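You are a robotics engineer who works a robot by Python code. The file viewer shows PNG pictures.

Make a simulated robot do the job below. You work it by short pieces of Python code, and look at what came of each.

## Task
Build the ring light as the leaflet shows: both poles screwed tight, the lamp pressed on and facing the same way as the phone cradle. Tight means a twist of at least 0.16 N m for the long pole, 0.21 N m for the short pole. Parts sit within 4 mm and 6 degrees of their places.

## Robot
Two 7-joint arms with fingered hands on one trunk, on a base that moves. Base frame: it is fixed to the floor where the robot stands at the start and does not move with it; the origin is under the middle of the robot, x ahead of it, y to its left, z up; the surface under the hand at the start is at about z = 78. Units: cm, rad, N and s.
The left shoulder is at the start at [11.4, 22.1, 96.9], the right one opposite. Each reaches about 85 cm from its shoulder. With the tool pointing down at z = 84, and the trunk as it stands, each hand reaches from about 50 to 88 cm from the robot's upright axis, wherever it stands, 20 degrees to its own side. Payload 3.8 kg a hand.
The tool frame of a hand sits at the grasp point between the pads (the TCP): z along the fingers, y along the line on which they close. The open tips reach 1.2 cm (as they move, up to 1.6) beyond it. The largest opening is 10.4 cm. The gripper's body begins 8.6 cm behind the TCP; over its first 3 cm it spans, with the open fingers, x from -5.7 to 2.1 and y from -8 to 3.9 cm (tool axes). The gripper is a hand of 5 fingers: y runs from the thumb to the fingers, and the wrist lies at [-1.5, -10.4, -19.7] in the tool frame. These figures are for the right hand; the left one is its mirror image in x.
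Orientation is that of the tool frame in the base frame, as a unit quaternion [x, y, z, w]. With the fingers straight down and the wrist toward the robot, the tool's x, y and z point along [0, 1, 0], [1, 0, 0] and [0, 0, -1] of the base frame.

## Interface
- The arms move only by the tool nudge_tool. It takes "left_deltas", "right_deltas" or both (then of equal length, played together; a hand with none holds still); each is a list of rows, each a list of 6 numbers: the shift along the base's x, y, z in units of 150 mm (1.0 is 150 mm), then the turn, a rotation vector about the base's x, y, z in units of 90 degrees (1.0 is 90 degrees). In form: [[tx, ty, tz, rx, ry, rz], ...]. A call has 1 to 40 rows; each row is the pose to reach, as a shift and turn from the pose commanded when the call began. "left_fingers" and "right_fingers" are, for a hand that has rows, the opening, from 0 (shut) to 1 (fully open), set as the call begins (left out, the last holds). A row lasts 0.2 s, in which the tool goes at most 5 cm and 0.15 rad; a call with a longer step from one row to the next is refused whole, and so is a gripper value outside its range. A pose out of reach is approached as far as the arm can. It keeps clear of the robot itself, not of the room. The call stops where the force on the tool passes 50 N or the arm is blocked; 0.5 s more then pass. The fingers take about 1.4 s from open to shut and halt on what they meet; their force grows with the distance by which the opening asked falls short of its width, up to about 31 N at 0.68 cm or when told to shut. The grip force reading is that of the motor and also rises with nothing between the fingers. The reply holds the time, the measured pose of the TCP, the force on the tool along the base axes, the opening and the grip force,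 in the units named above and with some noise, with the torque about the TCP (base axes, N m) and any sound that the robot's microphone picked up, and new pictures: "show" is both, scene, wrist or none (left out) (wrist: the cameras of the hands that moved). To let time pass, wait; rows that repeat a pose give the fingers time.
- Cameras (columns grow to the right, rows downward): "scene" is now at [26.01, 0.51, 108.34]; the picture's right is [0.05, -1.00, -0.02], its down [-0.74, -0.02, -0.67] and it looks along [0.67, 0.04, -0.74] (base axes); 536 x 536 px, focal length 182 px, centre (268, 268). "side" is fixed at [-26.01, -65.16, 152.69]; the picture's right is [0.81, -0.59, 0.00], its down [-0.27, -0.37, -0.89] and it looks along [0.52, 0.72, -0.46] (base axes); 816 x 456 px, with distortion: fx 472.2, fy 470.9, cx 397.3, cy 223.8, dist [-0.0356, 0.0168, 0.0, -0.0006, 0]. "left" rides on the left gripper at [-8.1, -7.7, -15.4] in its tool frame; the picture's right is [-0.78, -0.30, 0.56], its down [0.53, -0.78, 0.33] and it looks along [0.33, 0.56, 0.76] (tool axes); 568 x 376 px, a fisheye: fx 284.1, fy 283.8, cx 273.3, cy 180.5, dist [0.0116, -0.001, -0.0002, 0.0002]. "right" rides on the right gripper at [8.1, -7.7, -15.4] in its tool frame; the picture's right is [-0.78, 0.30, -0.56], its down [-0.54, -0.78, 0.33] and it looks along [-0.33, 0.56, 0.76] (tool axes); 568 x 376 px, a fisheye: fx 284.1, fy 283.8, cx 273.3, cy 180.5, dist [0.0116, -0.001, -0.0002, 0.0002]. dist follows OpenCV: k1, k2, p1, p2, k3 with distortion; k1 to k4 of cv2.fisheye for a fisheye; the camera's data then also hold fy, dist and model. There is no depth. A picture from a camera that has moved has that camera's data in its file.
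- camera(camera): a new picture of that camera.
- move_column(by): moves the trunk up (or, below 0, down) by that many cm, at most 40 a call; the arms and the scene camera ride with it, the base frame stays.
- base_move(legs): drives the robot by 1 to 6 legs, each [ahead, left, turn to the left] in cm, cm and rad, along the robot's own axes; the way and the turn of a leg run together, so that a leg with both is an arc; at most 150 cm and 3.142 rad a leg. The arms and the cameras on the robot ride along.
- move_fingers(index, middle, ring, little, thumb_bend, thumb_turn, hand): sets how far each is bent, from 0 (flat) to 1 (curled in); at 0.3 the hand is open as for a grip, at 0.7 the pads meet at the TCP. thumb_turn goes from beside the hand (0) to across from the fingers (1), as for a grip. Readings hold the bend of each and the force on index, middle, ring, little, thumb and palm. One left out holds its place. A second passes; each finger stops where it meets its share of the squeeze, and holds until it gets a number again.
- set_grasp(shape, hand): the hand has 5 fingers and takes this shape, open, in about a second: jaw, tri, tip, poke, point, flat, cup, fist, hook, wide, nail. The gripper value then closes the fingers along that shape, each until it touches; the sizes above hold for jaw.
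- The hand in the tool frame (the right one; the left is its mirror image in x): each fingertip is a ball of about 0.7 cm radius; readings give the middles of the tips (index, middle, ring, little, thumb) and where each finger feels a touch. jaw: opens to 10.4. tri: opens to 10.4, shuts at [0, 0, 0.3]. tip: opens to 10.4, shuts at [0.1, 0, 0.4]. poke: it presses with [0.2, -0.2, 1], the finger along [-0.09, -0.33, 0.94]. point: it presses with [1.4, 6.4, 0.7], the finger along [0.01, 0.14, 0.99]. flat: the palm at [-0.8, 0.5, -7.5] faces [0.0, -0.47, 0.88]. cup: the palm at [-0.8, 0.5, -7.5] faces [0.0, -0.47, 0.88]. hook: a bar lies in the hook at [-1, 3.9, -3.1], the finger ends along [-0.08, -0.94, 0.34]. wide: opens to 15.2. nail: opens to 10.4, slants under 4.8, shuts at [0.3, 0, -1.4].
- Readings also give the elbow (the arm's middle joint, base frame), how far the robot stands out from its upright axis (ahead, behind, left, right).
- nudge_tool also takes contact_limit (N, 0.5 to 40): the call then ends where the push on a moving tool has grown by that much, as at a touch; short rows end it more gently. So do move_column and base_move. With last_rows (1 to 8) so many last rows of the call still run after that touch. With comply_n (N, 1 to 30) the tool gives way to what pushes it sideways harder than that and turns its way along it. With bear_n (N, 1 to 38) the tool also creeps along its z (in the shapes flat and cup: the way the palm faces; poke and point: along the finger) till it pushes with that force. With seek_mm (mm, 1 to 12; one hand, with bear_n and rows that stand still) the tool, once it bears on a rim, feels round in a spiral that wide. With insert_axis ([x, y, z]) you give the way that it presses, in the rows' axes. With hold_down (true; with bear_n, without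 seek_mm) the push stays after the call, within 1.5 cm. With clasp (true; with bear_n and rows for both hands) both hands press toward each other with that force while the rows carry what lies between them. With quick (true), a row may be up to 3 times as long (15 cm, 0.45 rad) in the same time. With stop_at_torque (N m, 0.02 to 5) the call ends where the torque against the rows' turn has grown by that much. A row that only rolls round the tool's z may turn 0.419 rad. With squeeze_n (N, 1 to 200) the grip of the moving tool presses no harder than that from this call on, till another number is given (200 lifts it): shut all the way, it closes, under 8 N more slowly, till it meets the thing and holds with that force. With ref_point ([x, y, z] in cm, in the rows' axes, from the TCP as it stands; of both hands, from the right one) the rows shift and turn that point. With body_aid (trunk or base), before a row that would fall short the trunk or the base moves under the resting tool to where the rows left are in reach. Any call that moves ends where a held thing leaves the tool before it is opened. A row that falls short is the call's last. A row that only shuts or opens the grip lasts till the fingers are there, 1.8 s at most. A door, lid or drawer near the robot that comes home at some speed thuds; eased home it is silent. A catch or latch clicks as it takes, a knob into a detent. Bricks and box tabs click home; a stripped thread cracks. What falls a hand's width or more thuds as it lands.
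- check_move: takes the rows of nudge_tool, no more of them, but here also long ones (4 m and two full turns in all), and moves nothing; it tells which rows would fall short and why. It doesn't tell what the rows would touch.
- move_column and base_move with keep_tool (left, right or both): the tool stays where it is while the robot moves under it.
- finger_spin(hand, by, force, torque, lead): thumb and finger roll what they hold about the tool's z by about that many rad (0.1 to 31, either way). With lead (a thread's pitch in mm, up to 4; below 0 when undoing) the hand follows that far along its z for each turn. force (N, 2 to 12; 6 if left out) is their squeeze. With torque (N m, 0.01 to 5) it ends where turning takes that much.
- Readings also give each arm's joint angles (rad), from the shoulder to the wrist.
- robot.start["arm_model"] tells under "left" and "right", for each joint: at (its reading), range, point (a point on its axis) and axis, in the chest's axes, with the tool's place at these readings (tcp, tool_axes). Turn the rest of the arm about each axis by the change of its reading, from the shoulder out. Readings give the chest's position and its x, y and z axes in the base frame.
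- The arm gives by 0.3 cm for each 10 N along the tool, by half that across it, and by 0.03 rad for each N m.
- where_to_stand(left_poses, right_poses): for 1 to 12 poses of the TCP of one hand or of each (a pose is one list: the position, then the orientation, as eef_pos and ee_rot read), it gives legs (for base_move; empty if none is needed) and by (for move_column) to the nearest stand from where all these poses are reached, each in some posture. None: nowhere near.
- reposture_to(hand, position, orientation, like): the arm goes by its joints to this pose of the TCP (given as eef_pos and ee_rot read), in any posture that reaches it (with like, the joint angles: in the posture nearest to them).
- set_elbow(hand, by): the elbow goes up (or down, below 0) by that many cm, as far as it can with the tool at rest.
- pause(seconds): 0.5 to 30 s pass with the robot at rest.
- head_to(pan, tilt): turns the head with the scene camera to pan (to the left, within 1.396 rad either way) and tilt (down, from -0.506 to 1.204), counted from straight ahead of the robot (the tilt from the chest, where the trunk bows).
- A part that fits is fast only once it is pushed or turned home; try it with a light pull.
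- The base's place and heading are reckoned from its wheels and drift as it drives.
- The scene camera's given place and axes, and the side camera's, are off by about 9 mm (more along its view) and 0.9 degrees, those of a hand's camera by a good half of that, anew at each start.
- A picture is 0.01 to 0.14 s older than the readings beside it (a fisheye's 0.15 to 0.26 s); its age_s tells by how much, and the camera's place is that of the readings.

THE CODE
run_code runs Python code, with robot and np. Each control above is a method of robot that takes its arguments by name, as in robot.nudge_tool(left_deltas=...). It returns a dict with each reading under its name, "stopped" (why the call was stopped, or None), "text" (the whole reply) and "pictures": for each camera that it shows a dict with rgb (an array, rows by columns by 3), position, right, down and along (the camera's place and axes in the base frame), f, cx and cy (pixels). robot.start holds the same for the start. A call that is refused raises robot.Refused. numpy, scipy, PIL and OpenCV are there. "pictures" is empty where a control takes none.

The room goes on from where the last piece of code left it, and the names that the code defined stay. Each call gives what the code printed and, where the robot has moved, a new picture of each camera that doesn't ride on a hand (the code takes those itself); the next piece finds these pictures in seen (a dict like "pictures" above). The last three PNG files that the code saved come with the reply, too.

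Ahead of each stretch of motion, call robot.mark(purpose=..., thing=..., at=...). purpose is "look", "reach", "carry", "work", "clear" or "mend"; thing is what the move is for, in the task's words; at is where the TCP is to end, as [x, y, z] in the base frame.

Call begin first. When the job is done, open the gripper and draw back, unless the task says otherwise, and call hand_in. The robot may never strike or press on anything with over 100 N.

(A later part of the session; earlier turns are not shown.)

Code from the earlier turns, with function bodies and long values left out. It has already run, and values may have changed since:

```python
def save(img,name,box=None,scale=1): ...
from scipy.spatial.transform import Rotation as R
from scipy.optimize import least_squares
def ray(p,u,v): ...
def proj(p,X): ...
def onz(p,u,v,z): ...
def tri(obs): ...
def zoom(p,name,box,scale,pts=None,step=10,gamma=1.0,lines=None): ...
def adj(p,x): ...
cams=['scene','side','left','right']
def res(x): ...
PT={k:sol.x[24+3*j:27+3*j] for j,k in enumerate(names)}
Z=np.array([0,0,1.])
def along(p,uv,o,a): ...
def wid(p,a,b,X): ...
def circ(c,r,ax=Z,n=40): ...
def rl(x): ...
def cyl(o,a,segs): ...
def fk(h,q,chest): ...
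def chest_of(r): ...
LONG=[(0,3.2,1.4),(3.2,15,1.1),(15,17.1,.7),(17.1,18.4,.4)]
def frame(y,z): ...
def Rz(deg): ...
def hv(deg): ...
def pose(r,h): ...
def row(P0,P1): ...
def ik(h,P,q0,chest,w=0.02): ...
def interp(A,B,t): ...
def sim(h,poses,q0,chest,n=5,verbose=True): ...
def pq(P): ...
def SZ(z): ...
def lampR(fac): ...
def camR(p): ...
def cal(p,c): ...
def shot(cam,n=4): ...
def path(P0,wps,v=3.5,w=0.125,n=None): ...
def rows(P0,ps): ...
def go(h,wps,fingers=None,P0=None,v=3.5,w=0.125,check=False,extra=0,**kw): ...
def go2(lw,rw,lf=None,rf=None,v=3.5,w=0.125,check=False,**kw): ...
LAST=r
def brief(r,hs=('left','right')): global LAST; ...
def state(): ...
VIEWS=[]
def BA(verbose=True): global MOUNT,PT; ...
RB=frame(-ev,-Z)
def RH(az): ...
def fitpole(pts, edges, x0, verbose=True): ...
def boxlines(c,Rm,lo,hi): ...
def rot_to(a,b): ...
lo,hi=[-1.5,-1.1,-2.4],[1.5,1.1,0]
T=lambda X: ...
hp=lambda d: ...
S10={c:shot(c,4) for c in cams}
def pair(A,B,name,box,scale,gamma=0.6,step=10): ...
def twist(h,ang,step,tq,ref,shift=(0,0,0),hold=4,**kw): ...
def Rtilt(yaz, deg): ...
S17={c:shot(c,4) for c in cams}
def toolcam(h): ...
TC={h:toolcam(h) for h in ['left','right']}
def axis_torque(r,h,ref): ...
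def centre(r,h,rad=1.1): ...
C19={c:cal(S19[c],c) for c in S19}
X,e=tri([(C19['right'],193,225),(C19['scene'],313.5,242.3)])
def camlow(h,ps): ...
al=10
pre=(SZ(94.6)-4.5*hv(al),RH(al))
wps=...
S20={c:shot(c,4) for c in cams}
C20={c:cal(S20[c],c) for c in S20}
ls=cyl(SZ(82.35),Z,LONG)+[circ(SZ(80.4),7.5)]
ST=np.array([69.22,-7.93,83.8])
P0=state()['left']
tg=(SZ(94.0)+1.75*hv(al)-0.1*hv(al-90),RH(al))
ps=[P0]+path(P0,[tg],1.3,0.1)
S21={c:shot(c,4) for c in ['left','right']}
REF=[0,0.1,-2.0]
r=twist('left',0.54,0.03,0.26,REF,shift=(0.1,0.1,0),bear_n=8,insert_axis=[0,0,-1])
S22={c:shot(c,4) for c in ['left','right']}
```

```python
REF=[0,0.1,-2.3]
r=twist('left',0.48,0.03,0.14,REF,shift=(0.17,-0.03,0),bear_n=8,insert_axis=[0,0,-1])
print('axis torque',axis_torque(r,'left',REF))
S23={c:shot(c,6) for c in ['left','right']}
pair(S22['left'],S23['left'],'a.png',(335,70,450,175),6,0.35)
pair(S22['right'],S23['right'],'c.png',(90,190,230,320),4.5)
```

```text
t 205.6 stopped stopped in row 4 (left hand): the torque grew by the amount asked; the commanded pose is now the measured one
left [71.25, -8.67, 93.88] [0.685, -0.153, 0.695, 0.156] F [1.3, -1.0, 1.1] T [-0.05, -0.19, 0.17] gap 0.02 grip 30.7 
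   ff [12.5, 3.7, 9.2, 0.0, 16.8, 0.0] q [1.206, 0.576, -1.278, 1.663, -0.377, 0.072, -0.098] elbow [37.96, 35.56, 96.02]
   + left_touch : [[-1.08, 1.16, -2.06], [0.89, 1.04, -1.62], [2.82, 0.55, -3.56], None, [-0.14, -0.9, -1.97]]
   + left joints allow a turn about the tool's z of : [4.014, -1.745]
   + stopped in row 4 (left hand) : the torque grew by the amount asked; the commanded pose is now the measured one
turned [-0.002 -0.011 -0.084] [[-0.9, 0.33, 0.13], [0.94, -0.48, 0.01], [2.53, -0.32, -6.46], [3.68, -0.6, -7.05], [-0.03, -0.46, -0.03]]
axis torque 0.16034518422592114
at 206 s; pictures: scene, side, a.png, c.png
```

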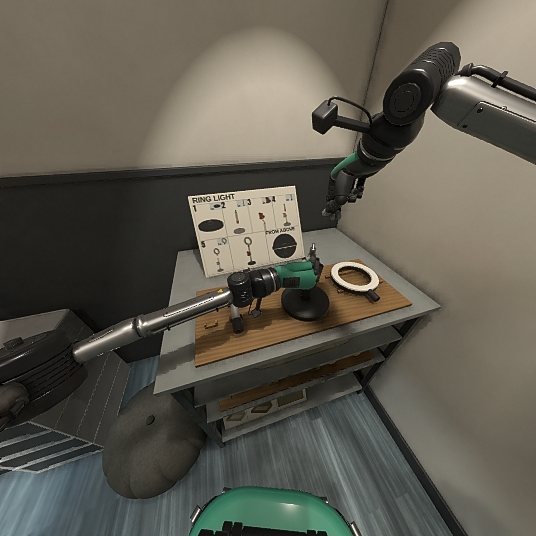

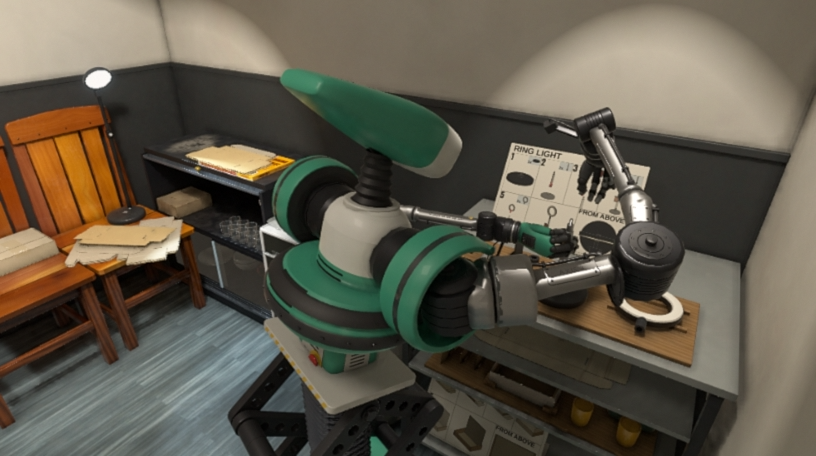

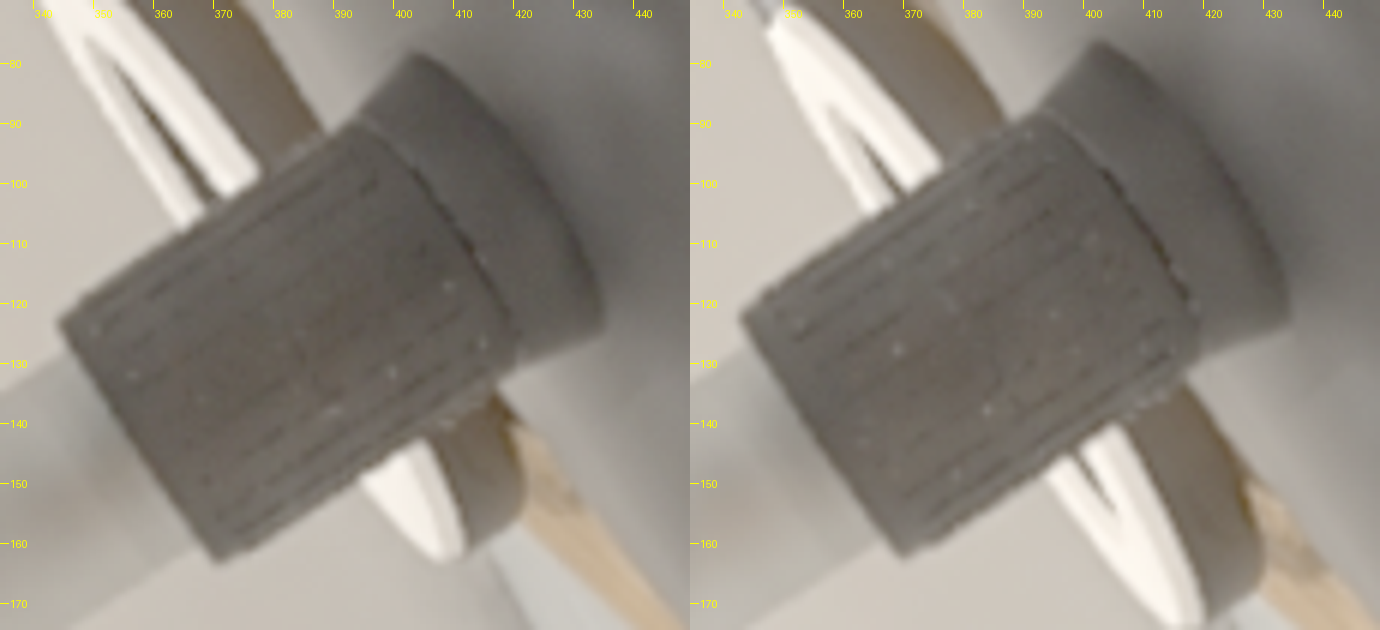

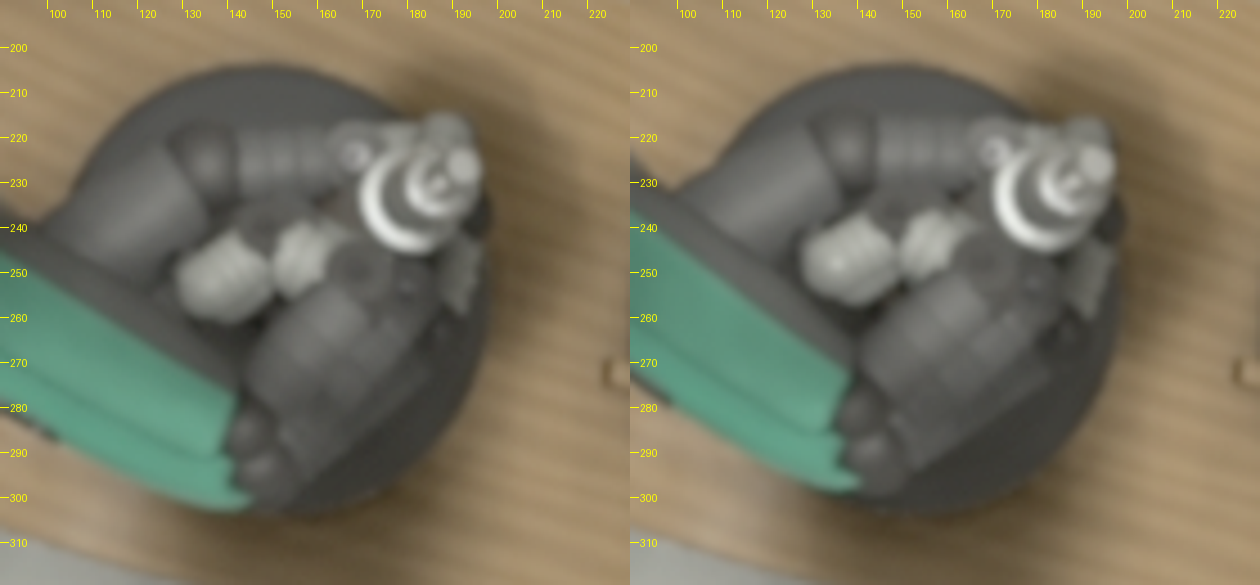

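```python
r=twist('left',0.24,0.03,0.11,REF,hold=0,bear_n=8,insert_axis=[0,0,-1])
print('axis torque',axis_torque(r,'left',REF))
```

```text
t 208.9 stopped None
left [70.89, -9.17, 93.81] [0.662, -0.232, 0.672, 0.238] F [0.9, -2.2, 6.2] T [0.08, -0.26, 0.29] gap 0.01 grip 30.6 
   ff [11.6, 2.1, 12.9, 0.1, 17.3, 0.0] q [1.25, 0.543, -1.267, 1.485, -0.358, 0.447, -0.094] elbow [39.28, 34.87, 96.86]
   + left_touch : [[-1.1, 1.02, -2.07], [0.86, 1.01, -1.83], [2.77, 0.56, -3.53], None, [-0.14, -0.91, -2.1]]
   + left joints allow a turn about the tool's z of : [1.222, -2.269]
turned [-0.003 -0.    -0.237] [[-0.8, 0.26, 0.21], [0.96, -0.61, -0.15], [2.53, -0.32, -6.46], [3.68, -0.6, -7.05], [-0.03, -0.46, -0.03]]
axis torque 0.26147239857002325
at 209 s; pictures: scene, side
```

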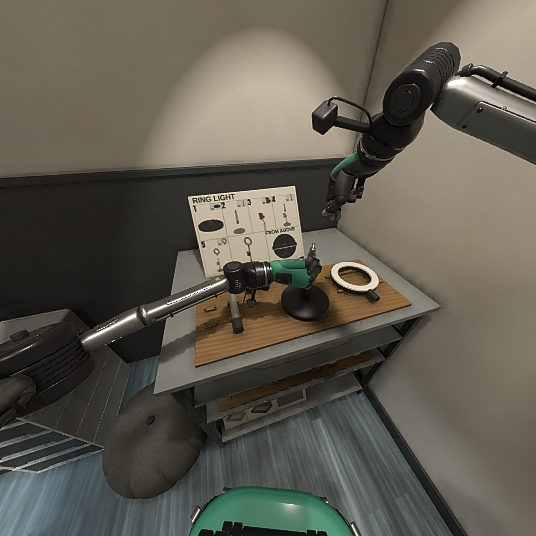

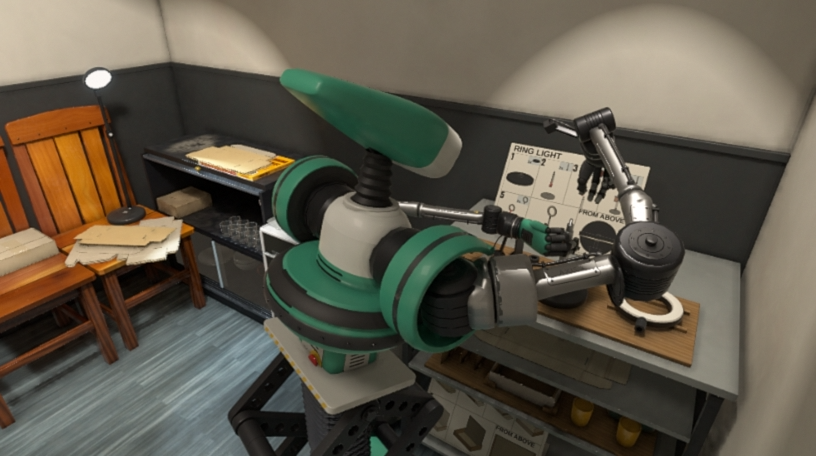

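```python
zoom(S17['left'],'a.png',(110,250,240,376),8,gamma=0.5)
zoom(S10['right'],'b.png',(90,60,200,175),9,gamma=0.6)
zoom(S10['side'],'c.png',(500,222,548,272),18,gamma=0.5,step=5)
```

```text
at 209 s; pictures: a.png, b.png, c.png
```

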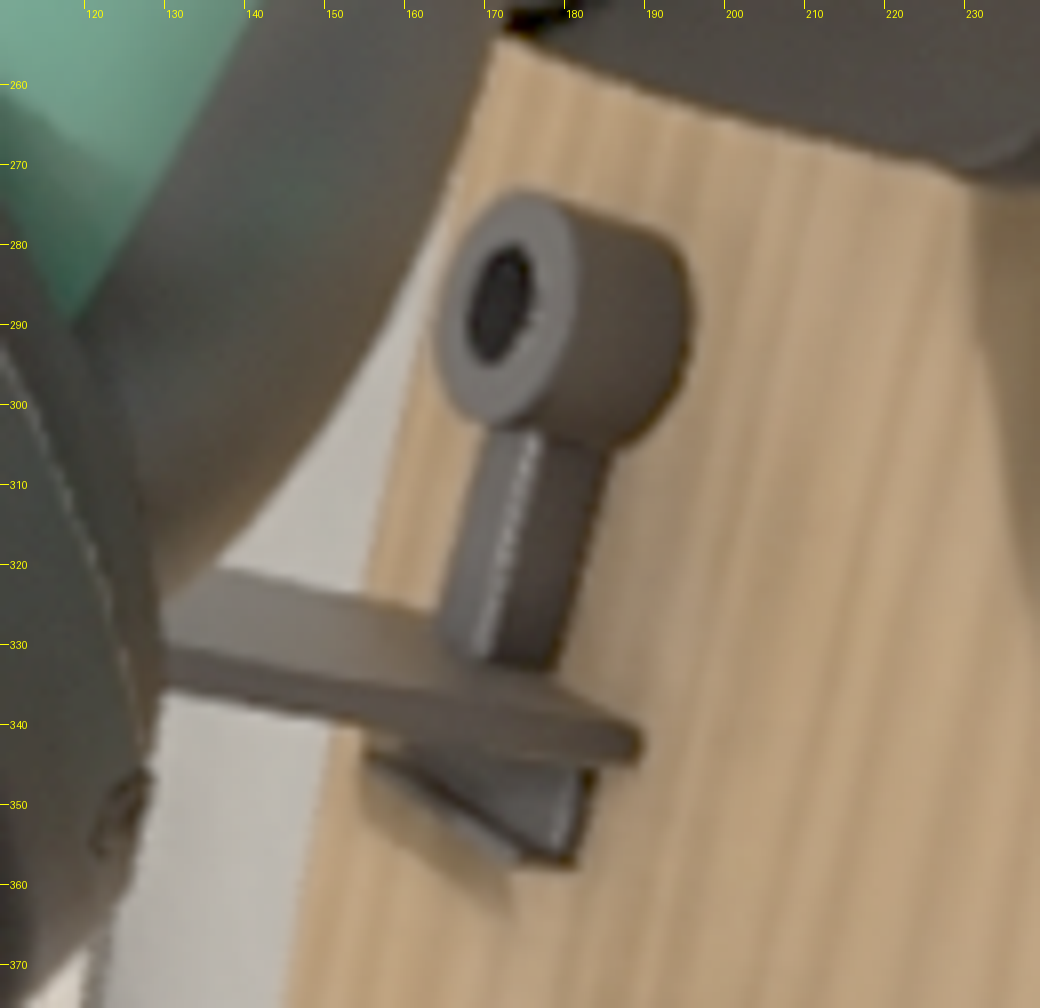

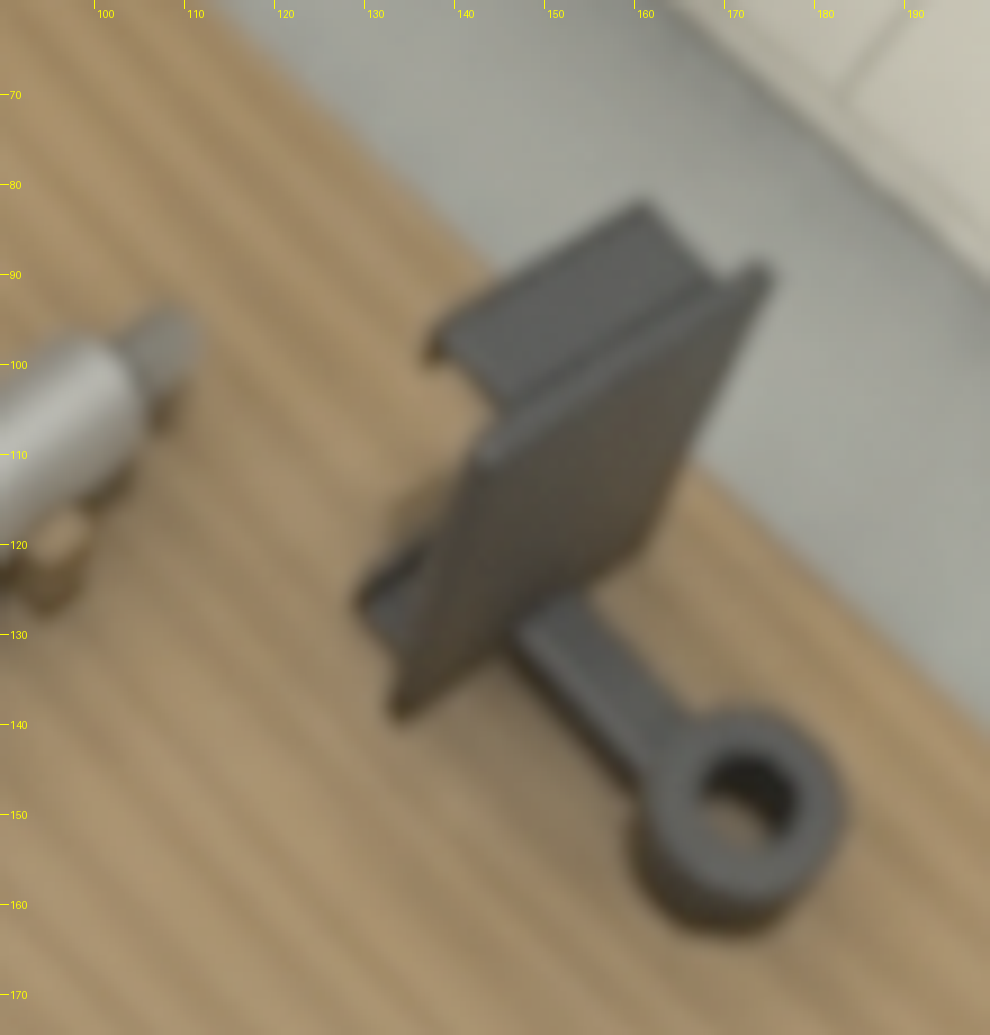

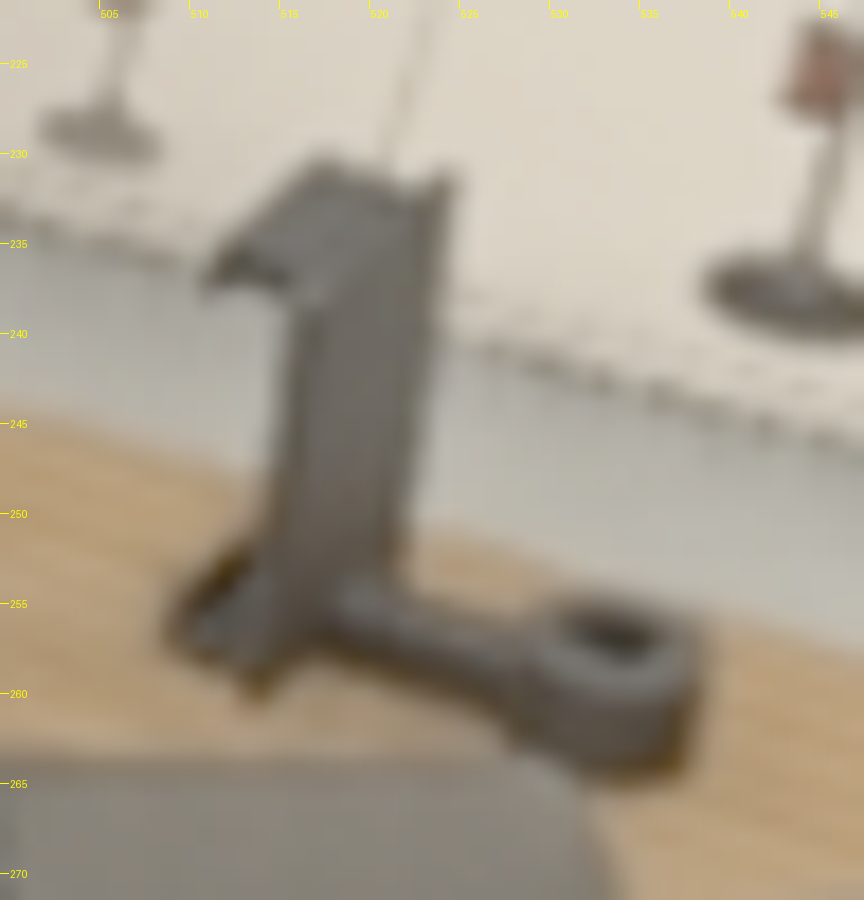

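```python
VIEWS.append(dict(p=S17['left'],c='left',ep=1,s=0.8,o=dict(cring=(172.4,287.8),cBotNear=(188.5,342.5))))
VIEWS.append(dict(p=S10['right'],c='right',ep=1,s=0.7,o=dict(cring=(172.5,148.3),cTopFar=(174.5,89.5),cTopNear=(143.5,109.5),cBotNear=(134,139),Stip=(109.5,96.5))))
BA(False)
for k in ['cring','cTopFar','cTopNear','cBotNear','bFL','Ssock','Stip']: print(k,PT[k])
pl=PT['cTopFar']-PT['cTopNear']; arm=(PT['cTopFar']+PT['cTopNear'])/2-PT['cring']
print(np.degrees(np.arctan2(pl[1],pl[0])),np.degrees(np.arctan2(arm[1],arm[0])),np.linalg.norm(arm[:2]),np.linalg.norm(pl))
CF=(np.degrees(np.arctan2(pl[1],pl[0]))+90+np.degrees(np.arctan2(arm[1],arm[0])))/2
TC={h:toolcam(h) for h in ['left','right']}
P0=state()['left']; back=-P0[1][:,2].copy(); back[2]=0; back/=np.linalg.norm(back)
W=(np.array([57.5,24.5,92.]),RB)
first=[(P0[0]+back*x+Z*z,P0[1]) for x,z in [(0.1,0.05),(0.25,0.1),(0.45,0.15),(0.9,0.3)]]
ps=first+path(first[-1],[(P0[0]+5.5*back+2.5*Z,P0[1]),(np.array([61,8,97.]),interp(P0,W,0.5)[1]),W],2.8,0.11)
print(len(ps),camlow('left',ps),robot.check_move(left_deltas=rows(P0,ps))['text'])
robot.mark(purpose='clear',thing='long pole',at=[57.5,24.5,92.])
r=robot.nudge_tool(left_deltas=rows(P0,ps),left_fingers=0.48); brief(r,('left',))
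RC=frame(hv(CF-90),-Z); hov=PT['cring']+1.5*hv(CF); hov[2]=84.5
robot.mark(purpose='reach',thing='phone cradle',at=[float(hov[0]),float(hov[1]),80.3])
wps=[(np.array([73,-1,106.]),RC),(hov+[0,-0.5,10],RC),(hov,RC)]
go('right',wps,check=True)
r=go('right',wps,fingers=0.42,v=2.8); print(r['right_fingertips'],r['right_shape'])
S24={c:shot(c,4) for c in cams}
C24={c:cal(S24[c],c) for c in S24}
def cradle(c,fac):   # c: centre of the ring's top
    Rm=np.stack([hv(fac),hv(fac+90),Z],1)
    return cyl(c,-Z,[(0,2.0,1.5),(0,0,.75)])+boxlines(c,Rm,[1.4,-.6,-1.6],[4.75,.6,-.4])+boxlines(c,Rm,[4.75,-2.75,-2.0],[5.2,2.75,5.9])
ls=cradle(PT['cring'],CF)
zoom(C24['right'],'a.png',(130,130,340,320),5.5,gamma=0.6,lines=[proj(C24['right'],l) for l in ls])
zoom(C24['left'],'b.png',(140,90,330,260),6,gamma=0.6,lines=[proj(C24['left'],l) for l in ls])
```

```text
cring [75.248  5.096 81.066]
cTopFar [76.483 10.537 86.905]
cTopNear [71.388  9.247 86.838]
cBotNear [71.502  9.201 79.233]
bFL [72.251 28.744 78.846]
Ssock [56.438 10.849 81.146]
Stip [70.209 15.79  81.29 ]
14.211866333751924 105.30671106143829 4.972964256798174 5.255880677665611
25 [63.506  8.77  82.832] every row is in reach
left fingertips at the last pose, as now bent (base frame): [[56.9, 24.0, 91.3], [58.3, 25.4, 91.6], [59.9, 25.7, 98.0], [60.9, 26.4, 98.5], [57.5, 24.9, 91.5]]
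t 214.3 stopped None
left [57.56, 24.54, 91.61] [0.985, 0.171, -0.003, 0.004] F [0.6, -0.7, -0.3] T [0.02, 0.03, 0.01] gap 5.02 grip 0.0 
   ff [0.0, 0.1, 0.0, 0.1, 0.1, 0.0] q [2.545, 1.22, -2.41, 1.871, -0.857, 0.946, 2.239] elbow [26.11, 48.92, 115.99]
   + left joints allow a turn about the tool's z of : [5.585, -0.349]
13 every row is in reach
right fingertips at the last pose, as now bent (base frame): [[75.2, 7.1, 84.3], [76.0, 5.7, 84.2], [74.7, 3.9, 90.2], [74.9, 2.8, 90.8], [74.1, 8.9, 85.6]]
t 218.2 stopped None
right [74.7, 6.39, 84.46] [0.611, 0.792, 0.001, -0.001] F [-0.3, 0.5, -0.5] T [-0.03, 0.0, -0.01] gap 4.33 grip 0.1 
   ff [0.0, 0.0, 0.0, 0.0, 0.0, 0.1] q [1.648, 0.161, -1.545, 1.164, 0.972, -1.073, 0.883] elbow [44.82, -23.76, 106.08]
   + right joints allow a turn about the tool's z of : [1.047, -1.222]
[[0.92, 2.93, 0.42], [-0.75, 2.84, 0.36], [-2.42, -0.62, -5.56], [-3.57, -0.79, -6.23], [-0.01, -2.92, 0.32]] tri
at 218 s; pictures: scene, side, a.png, b.png
```

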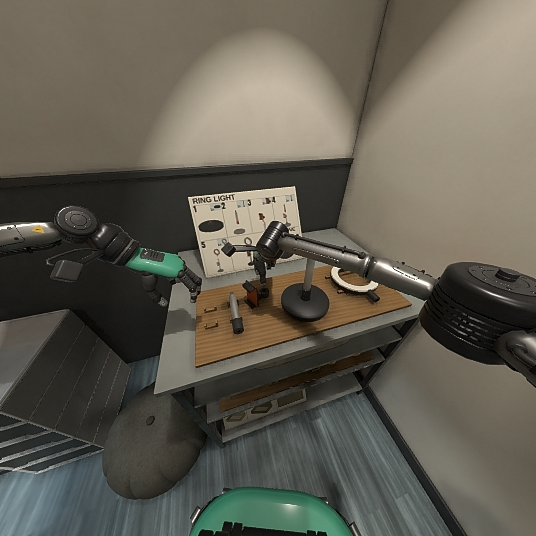

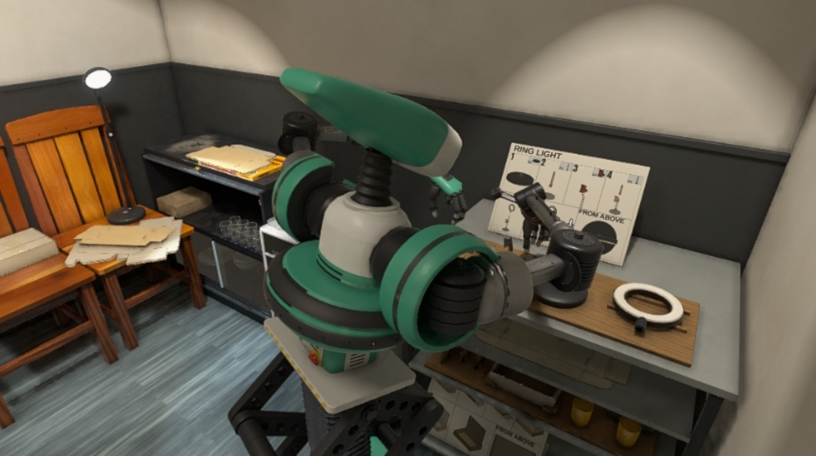

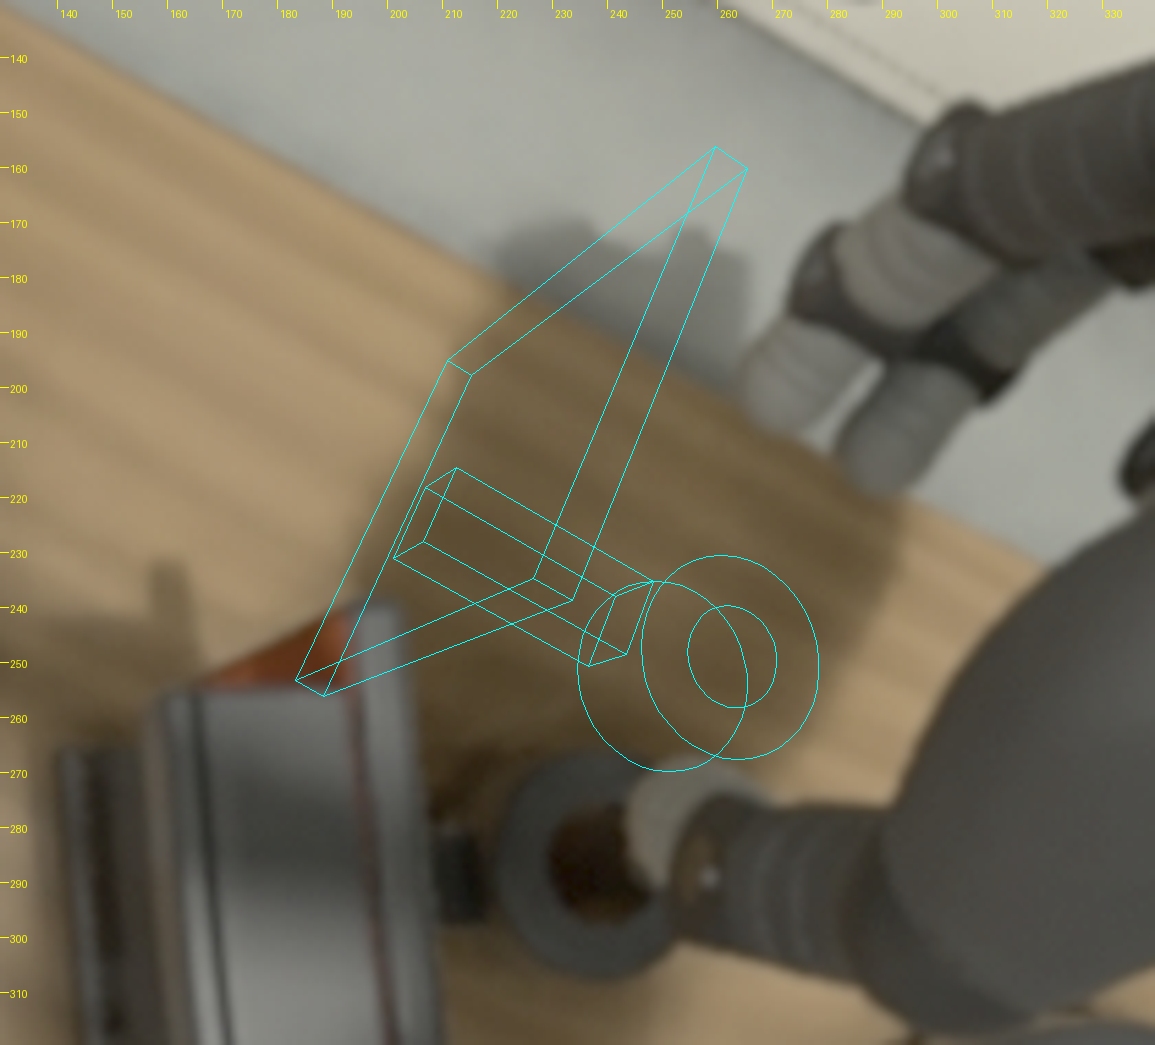

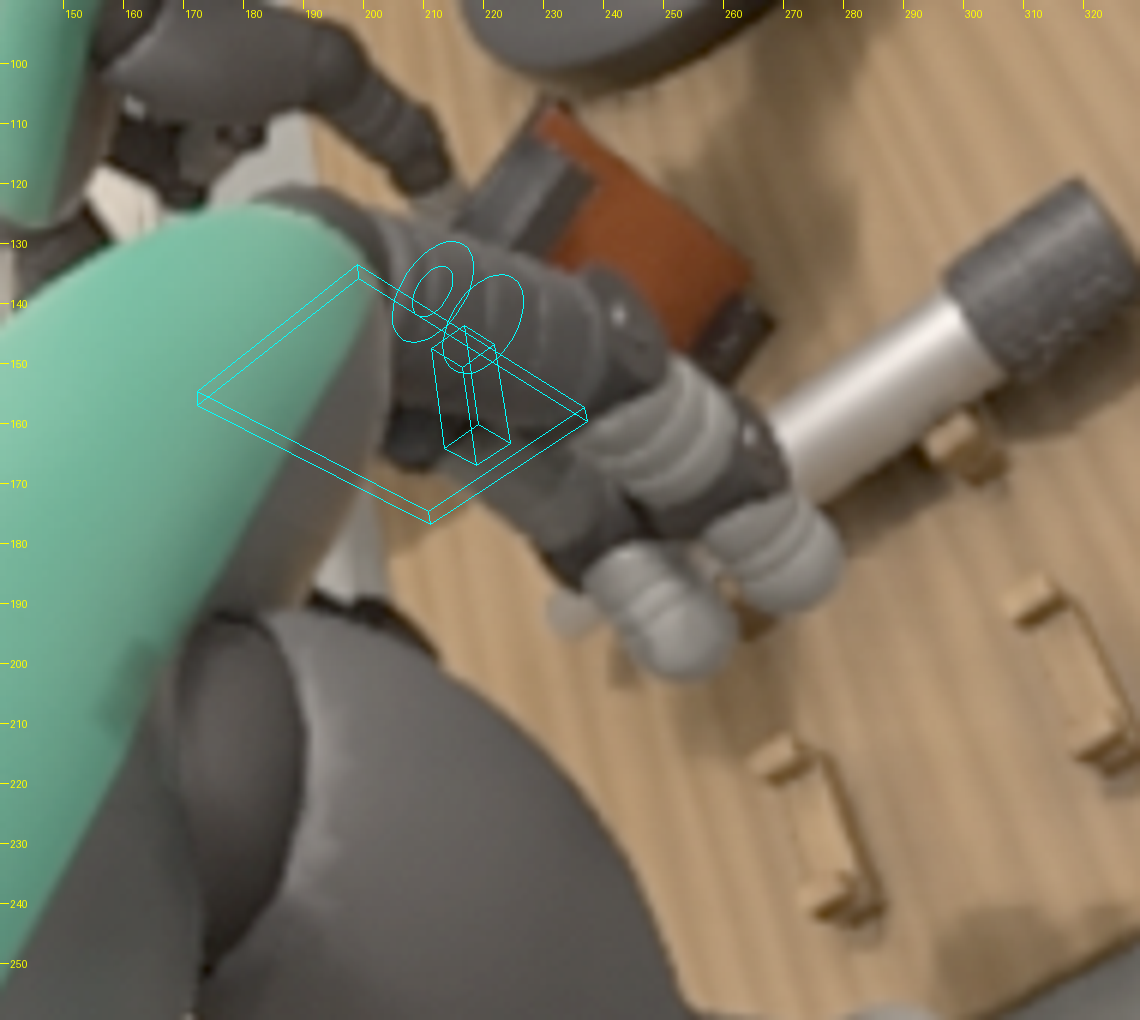

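```python
ims=[S20['right']['rgb'][100:220,20:160],S22['right']['rgb'][100:220,20:160],S23['right']['rgb'][100:220,20:160]]
save(np.concatenate(ims,1),'a.png',None,3)
zoom(S24['right'],'b.png',(110,200,330,376),5.5,gamma=0.55)
zoom(S24['scene'],'c.png',(220,250,335,335),10,gamma=0.6)
```

```text
at 218 s; pictures: a.png, b.png, c.png
```

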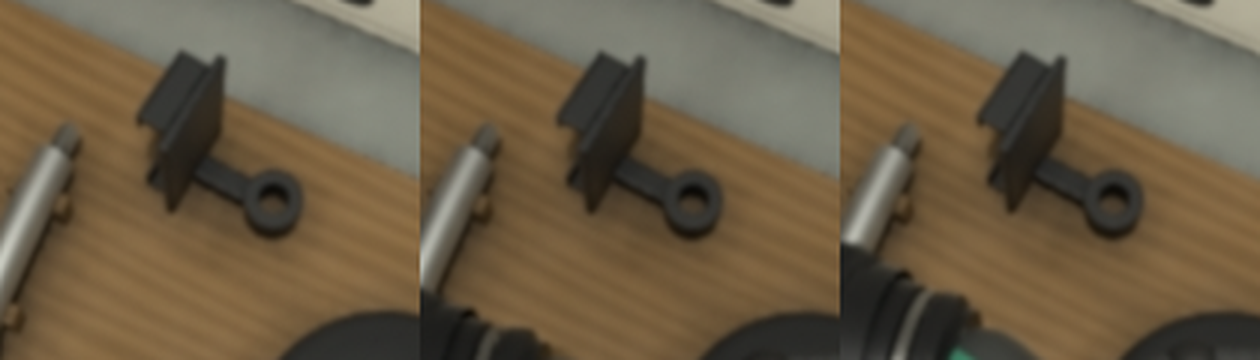

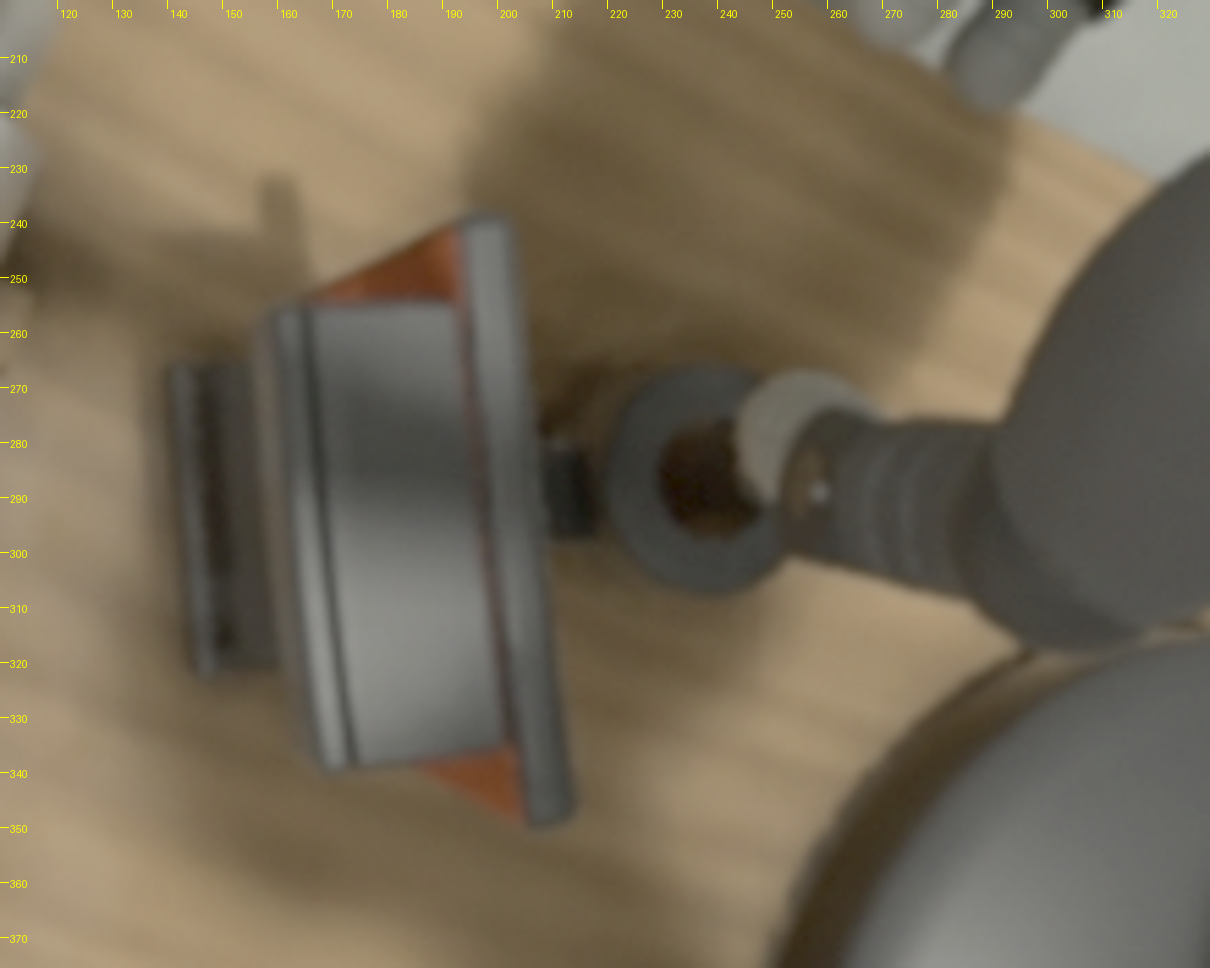

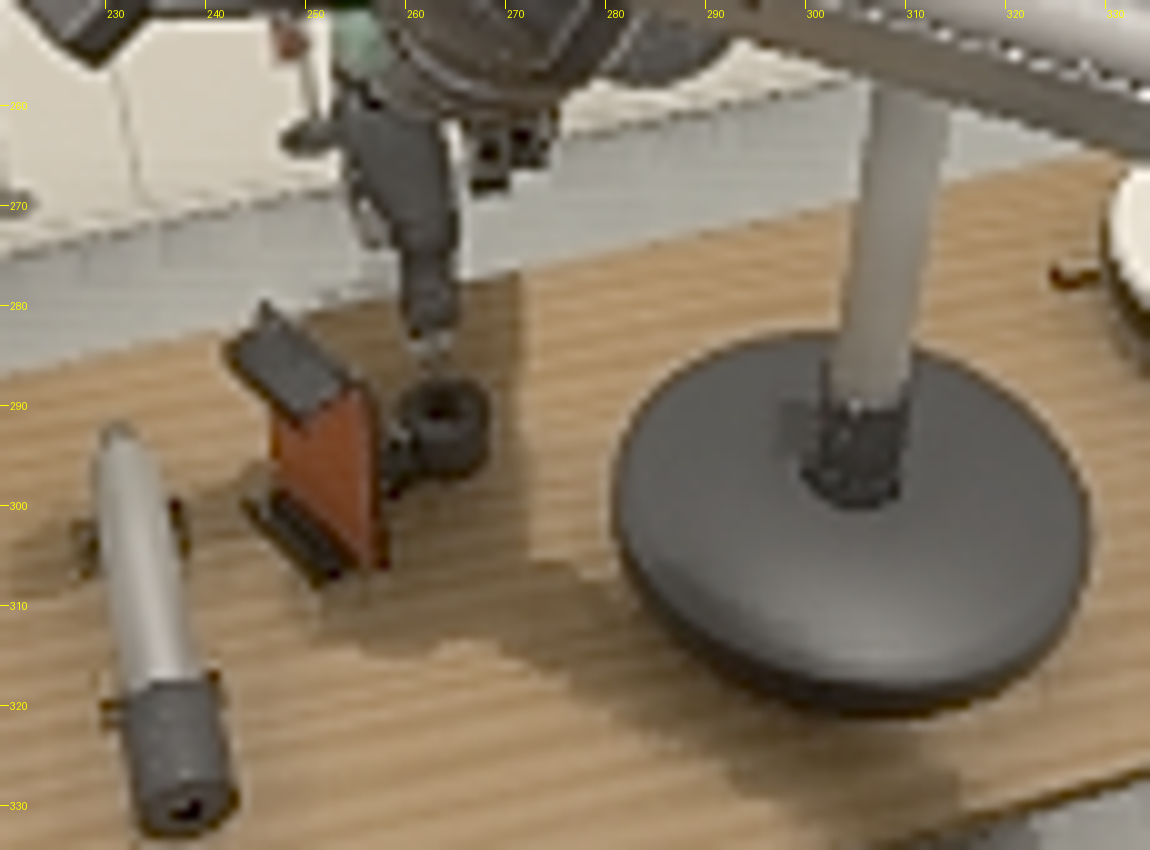

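```python
CR=dict(ring=[0,0,0],far=[4.97,-2.63,5.82],near=[4.97,2.63,5.82],botnear=[4.97,2.63,-1.85],botfar=[4.97,-2.63,-1.85])
def fitcr(ob,x0,tilt=False,zprior=None):
    def mk(x): return x[:3],R.from_rotvec([x[4],x[5],0]).as_matrix()@Rz(x[3])
    def f(x):
        c,Rm=mk(x); r=[]
        for C,k,uv,sg in ob: r+=list((proj(C,c+Rm@np.array(CR[k]))[0]-uv)/sg)
        r+=list(x[4:6]/(0.3 if tilt else 1e-4))
        if zprior: r.append((x[2]-zprior)/0.15)
        return np.array(r)
    s=least_squares(f,list(x0)+[0,0]); print(np.round(s.fun,1),'sd',np.sqrt(np.diag(np.linalg.inv(s.jac.T@s.jac)))); return s.x
Rc_=C24['right']; Sc_=C24['scene']
x=fitcr([(Rc_,'ring',(238,286.5),1),(Rc_,'far',(198,239.5),1),(Rc_,'near',(209.5,349),1),(Sc_,'ring',(263.5,290.3),1),(Sc_,'far',(246,280),1),(Sc_,'near',(255.5,288.5),1),(Sc_,'botnear',(257,306),1)],[71,4,81,138],zprior=81.05); print(x)
CRP=x[:3]; CF=x[3]
ch=chest_of(LAST); p_,R_,pts,axs=fk('right',LAST['right_joint angles'],ch)
ls=cyl(pts[5],axs[5],[(-4.4,4.4,2.8)])+cyl(SZ(82.35),Z,LONG)
zoom(Sc_,'a.png',(225,200,350,330),7,gamma=0.5,lines=[proj(Sc_,l) for l in ls])
zoom(C24['side'],'b.png',(490,165,600,265),8,gamma=0.5,lines=[proj(C24['side'],l) for l in ls])
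gC=CRP+2.5*hv(CF); gC[2]=80.45; RC=frame(hv(CF-90),-Z)
q=sim('right',[(gC,RC)],LAST['right_joint angles'],ch); p_,R_,pts,axs=fk('right',q,ch)
for t in (-4.4,4.4): print(pts[5]+t*axs[5],np.linalg.norm((pts[5]+t*axs[5]-ST)[:2]))
```

```text
[ 1.2  0.5 -0.8  0.4 -0.1 -1.1  0.6  0.4 -0.5  0.   0.7  0.6  0.4  0.9  0.   0.   1.3] sd [0.05  0.051 0.1   0.598 0.    0.   ]
[ 71.486   5.022  81.241 134.015   0.      0.   ]
   [69.7  6.8 80.4] q [ 1.41  0.29 -1.34  1.33  1.04 -0.98  0.28] err 0.00 worst 0.00 elbow [ 43. -28. 100.] wrist [ 63.  -2. 100.]
[59.65   0.863 99.457] 12.996554610805305
[ 66.91   -3.896 100.899] 4.6488827205087695
at 218 s; pictures: a.png, b.png
```

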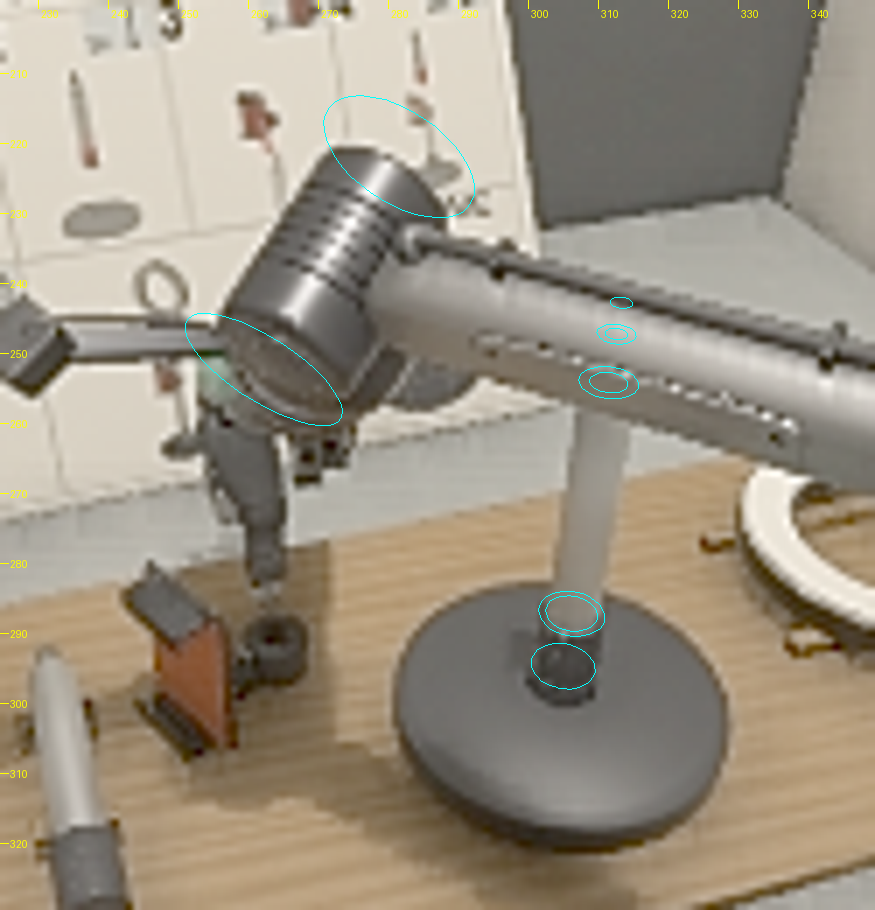

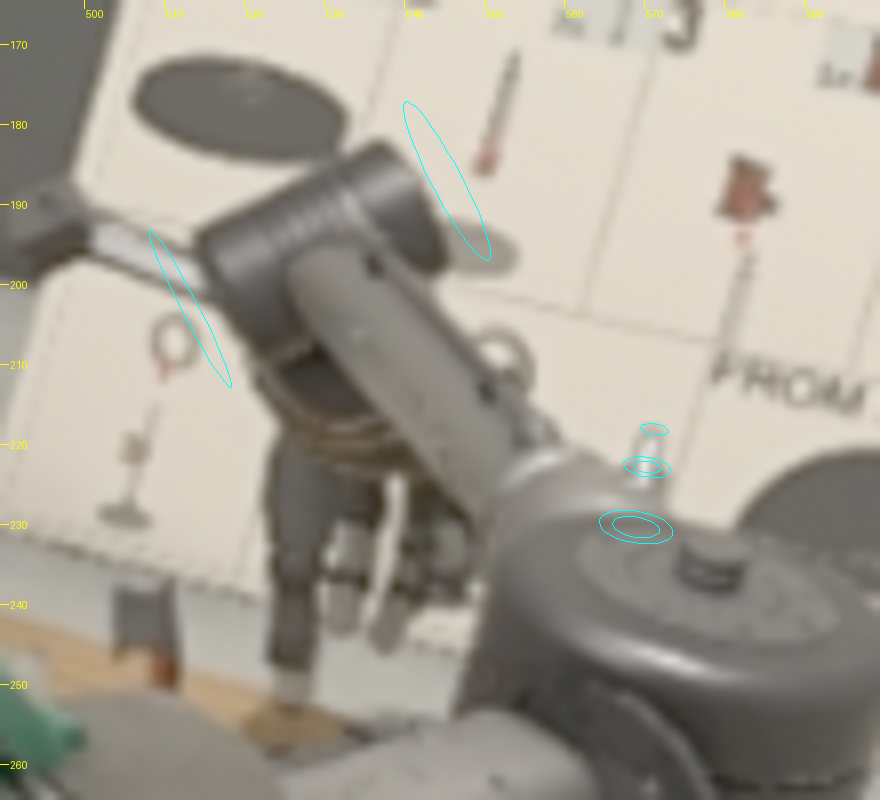

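```python
hov=CRP+2.2*hv(CF); hov[2]=82.6
robot.mark(purpose='reach',thing='phone cradle',at=[float(hov[0]),float(hov[1]),80.5])
r=go('right',[(hov+[0.8,-0.5,1.2],frame(hv(CF-94),-Z)),(hov,RC)],v=1.5,w=0.1)
S25={c:shot(c,4) for c in ['right','scene','left']}
C25={c:cal(S25[c],c) for c in S25}
ls=cradle(CRP,CF)
zoom(C25['right'],'a.png',(140,100,340,310),5.5,gamma=0.55,lines=[proj(C25['right'],l) for l in ls])
zoom(C25['scene'],'b.png',(220,250,335,335),9,gamma=0.6,lines=[proj(C25['scene'],l) for l in ls])
p_,R_=pose(r,'right'); print(r['right_fingertips'],proj(C25['right'],np.array(r['right_fingertips'])[[0,1,4]]@R_.T+p_),proj(TC['right'],np.array(r['right_fingertips'])[[0,1,4]]))
```

```text
t 220.1 stopped None
right [70.06, 6.67, 82.67] [0.392, 0.92, 0.0, 0.003] F [0.2, -0.5, -1.2] T [-0.01, 0.01, 0.01] gap 4.33 grip 0.0 
   ff [0.0, 0.1, 0.0, 0.0, 0.0, 0.0] q [1.59, 0.309, -1.524, 1.34, 1.196, -0.904, 0.339] elbow [43.9, -28.04, 104.36]
   + right joints allow a turn about the tool's z of : [1.92, -1.047]
[[0.92, 2.93, 0.42], [-0.75, 2.84, 0.36], [-2.42, -0.62, -5.56], [-3.57, -0.79, -6.23], [-0.01, -2.92, 0.32]] [[273.036 195.745]
 [290.67  207.991]
 [258.511 275.859]] [[271.882 194.401]
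 [289.747 206.771]
 [257.277 275.363]]
at 220 s; pictures: scene, side, a.png, b.png
```

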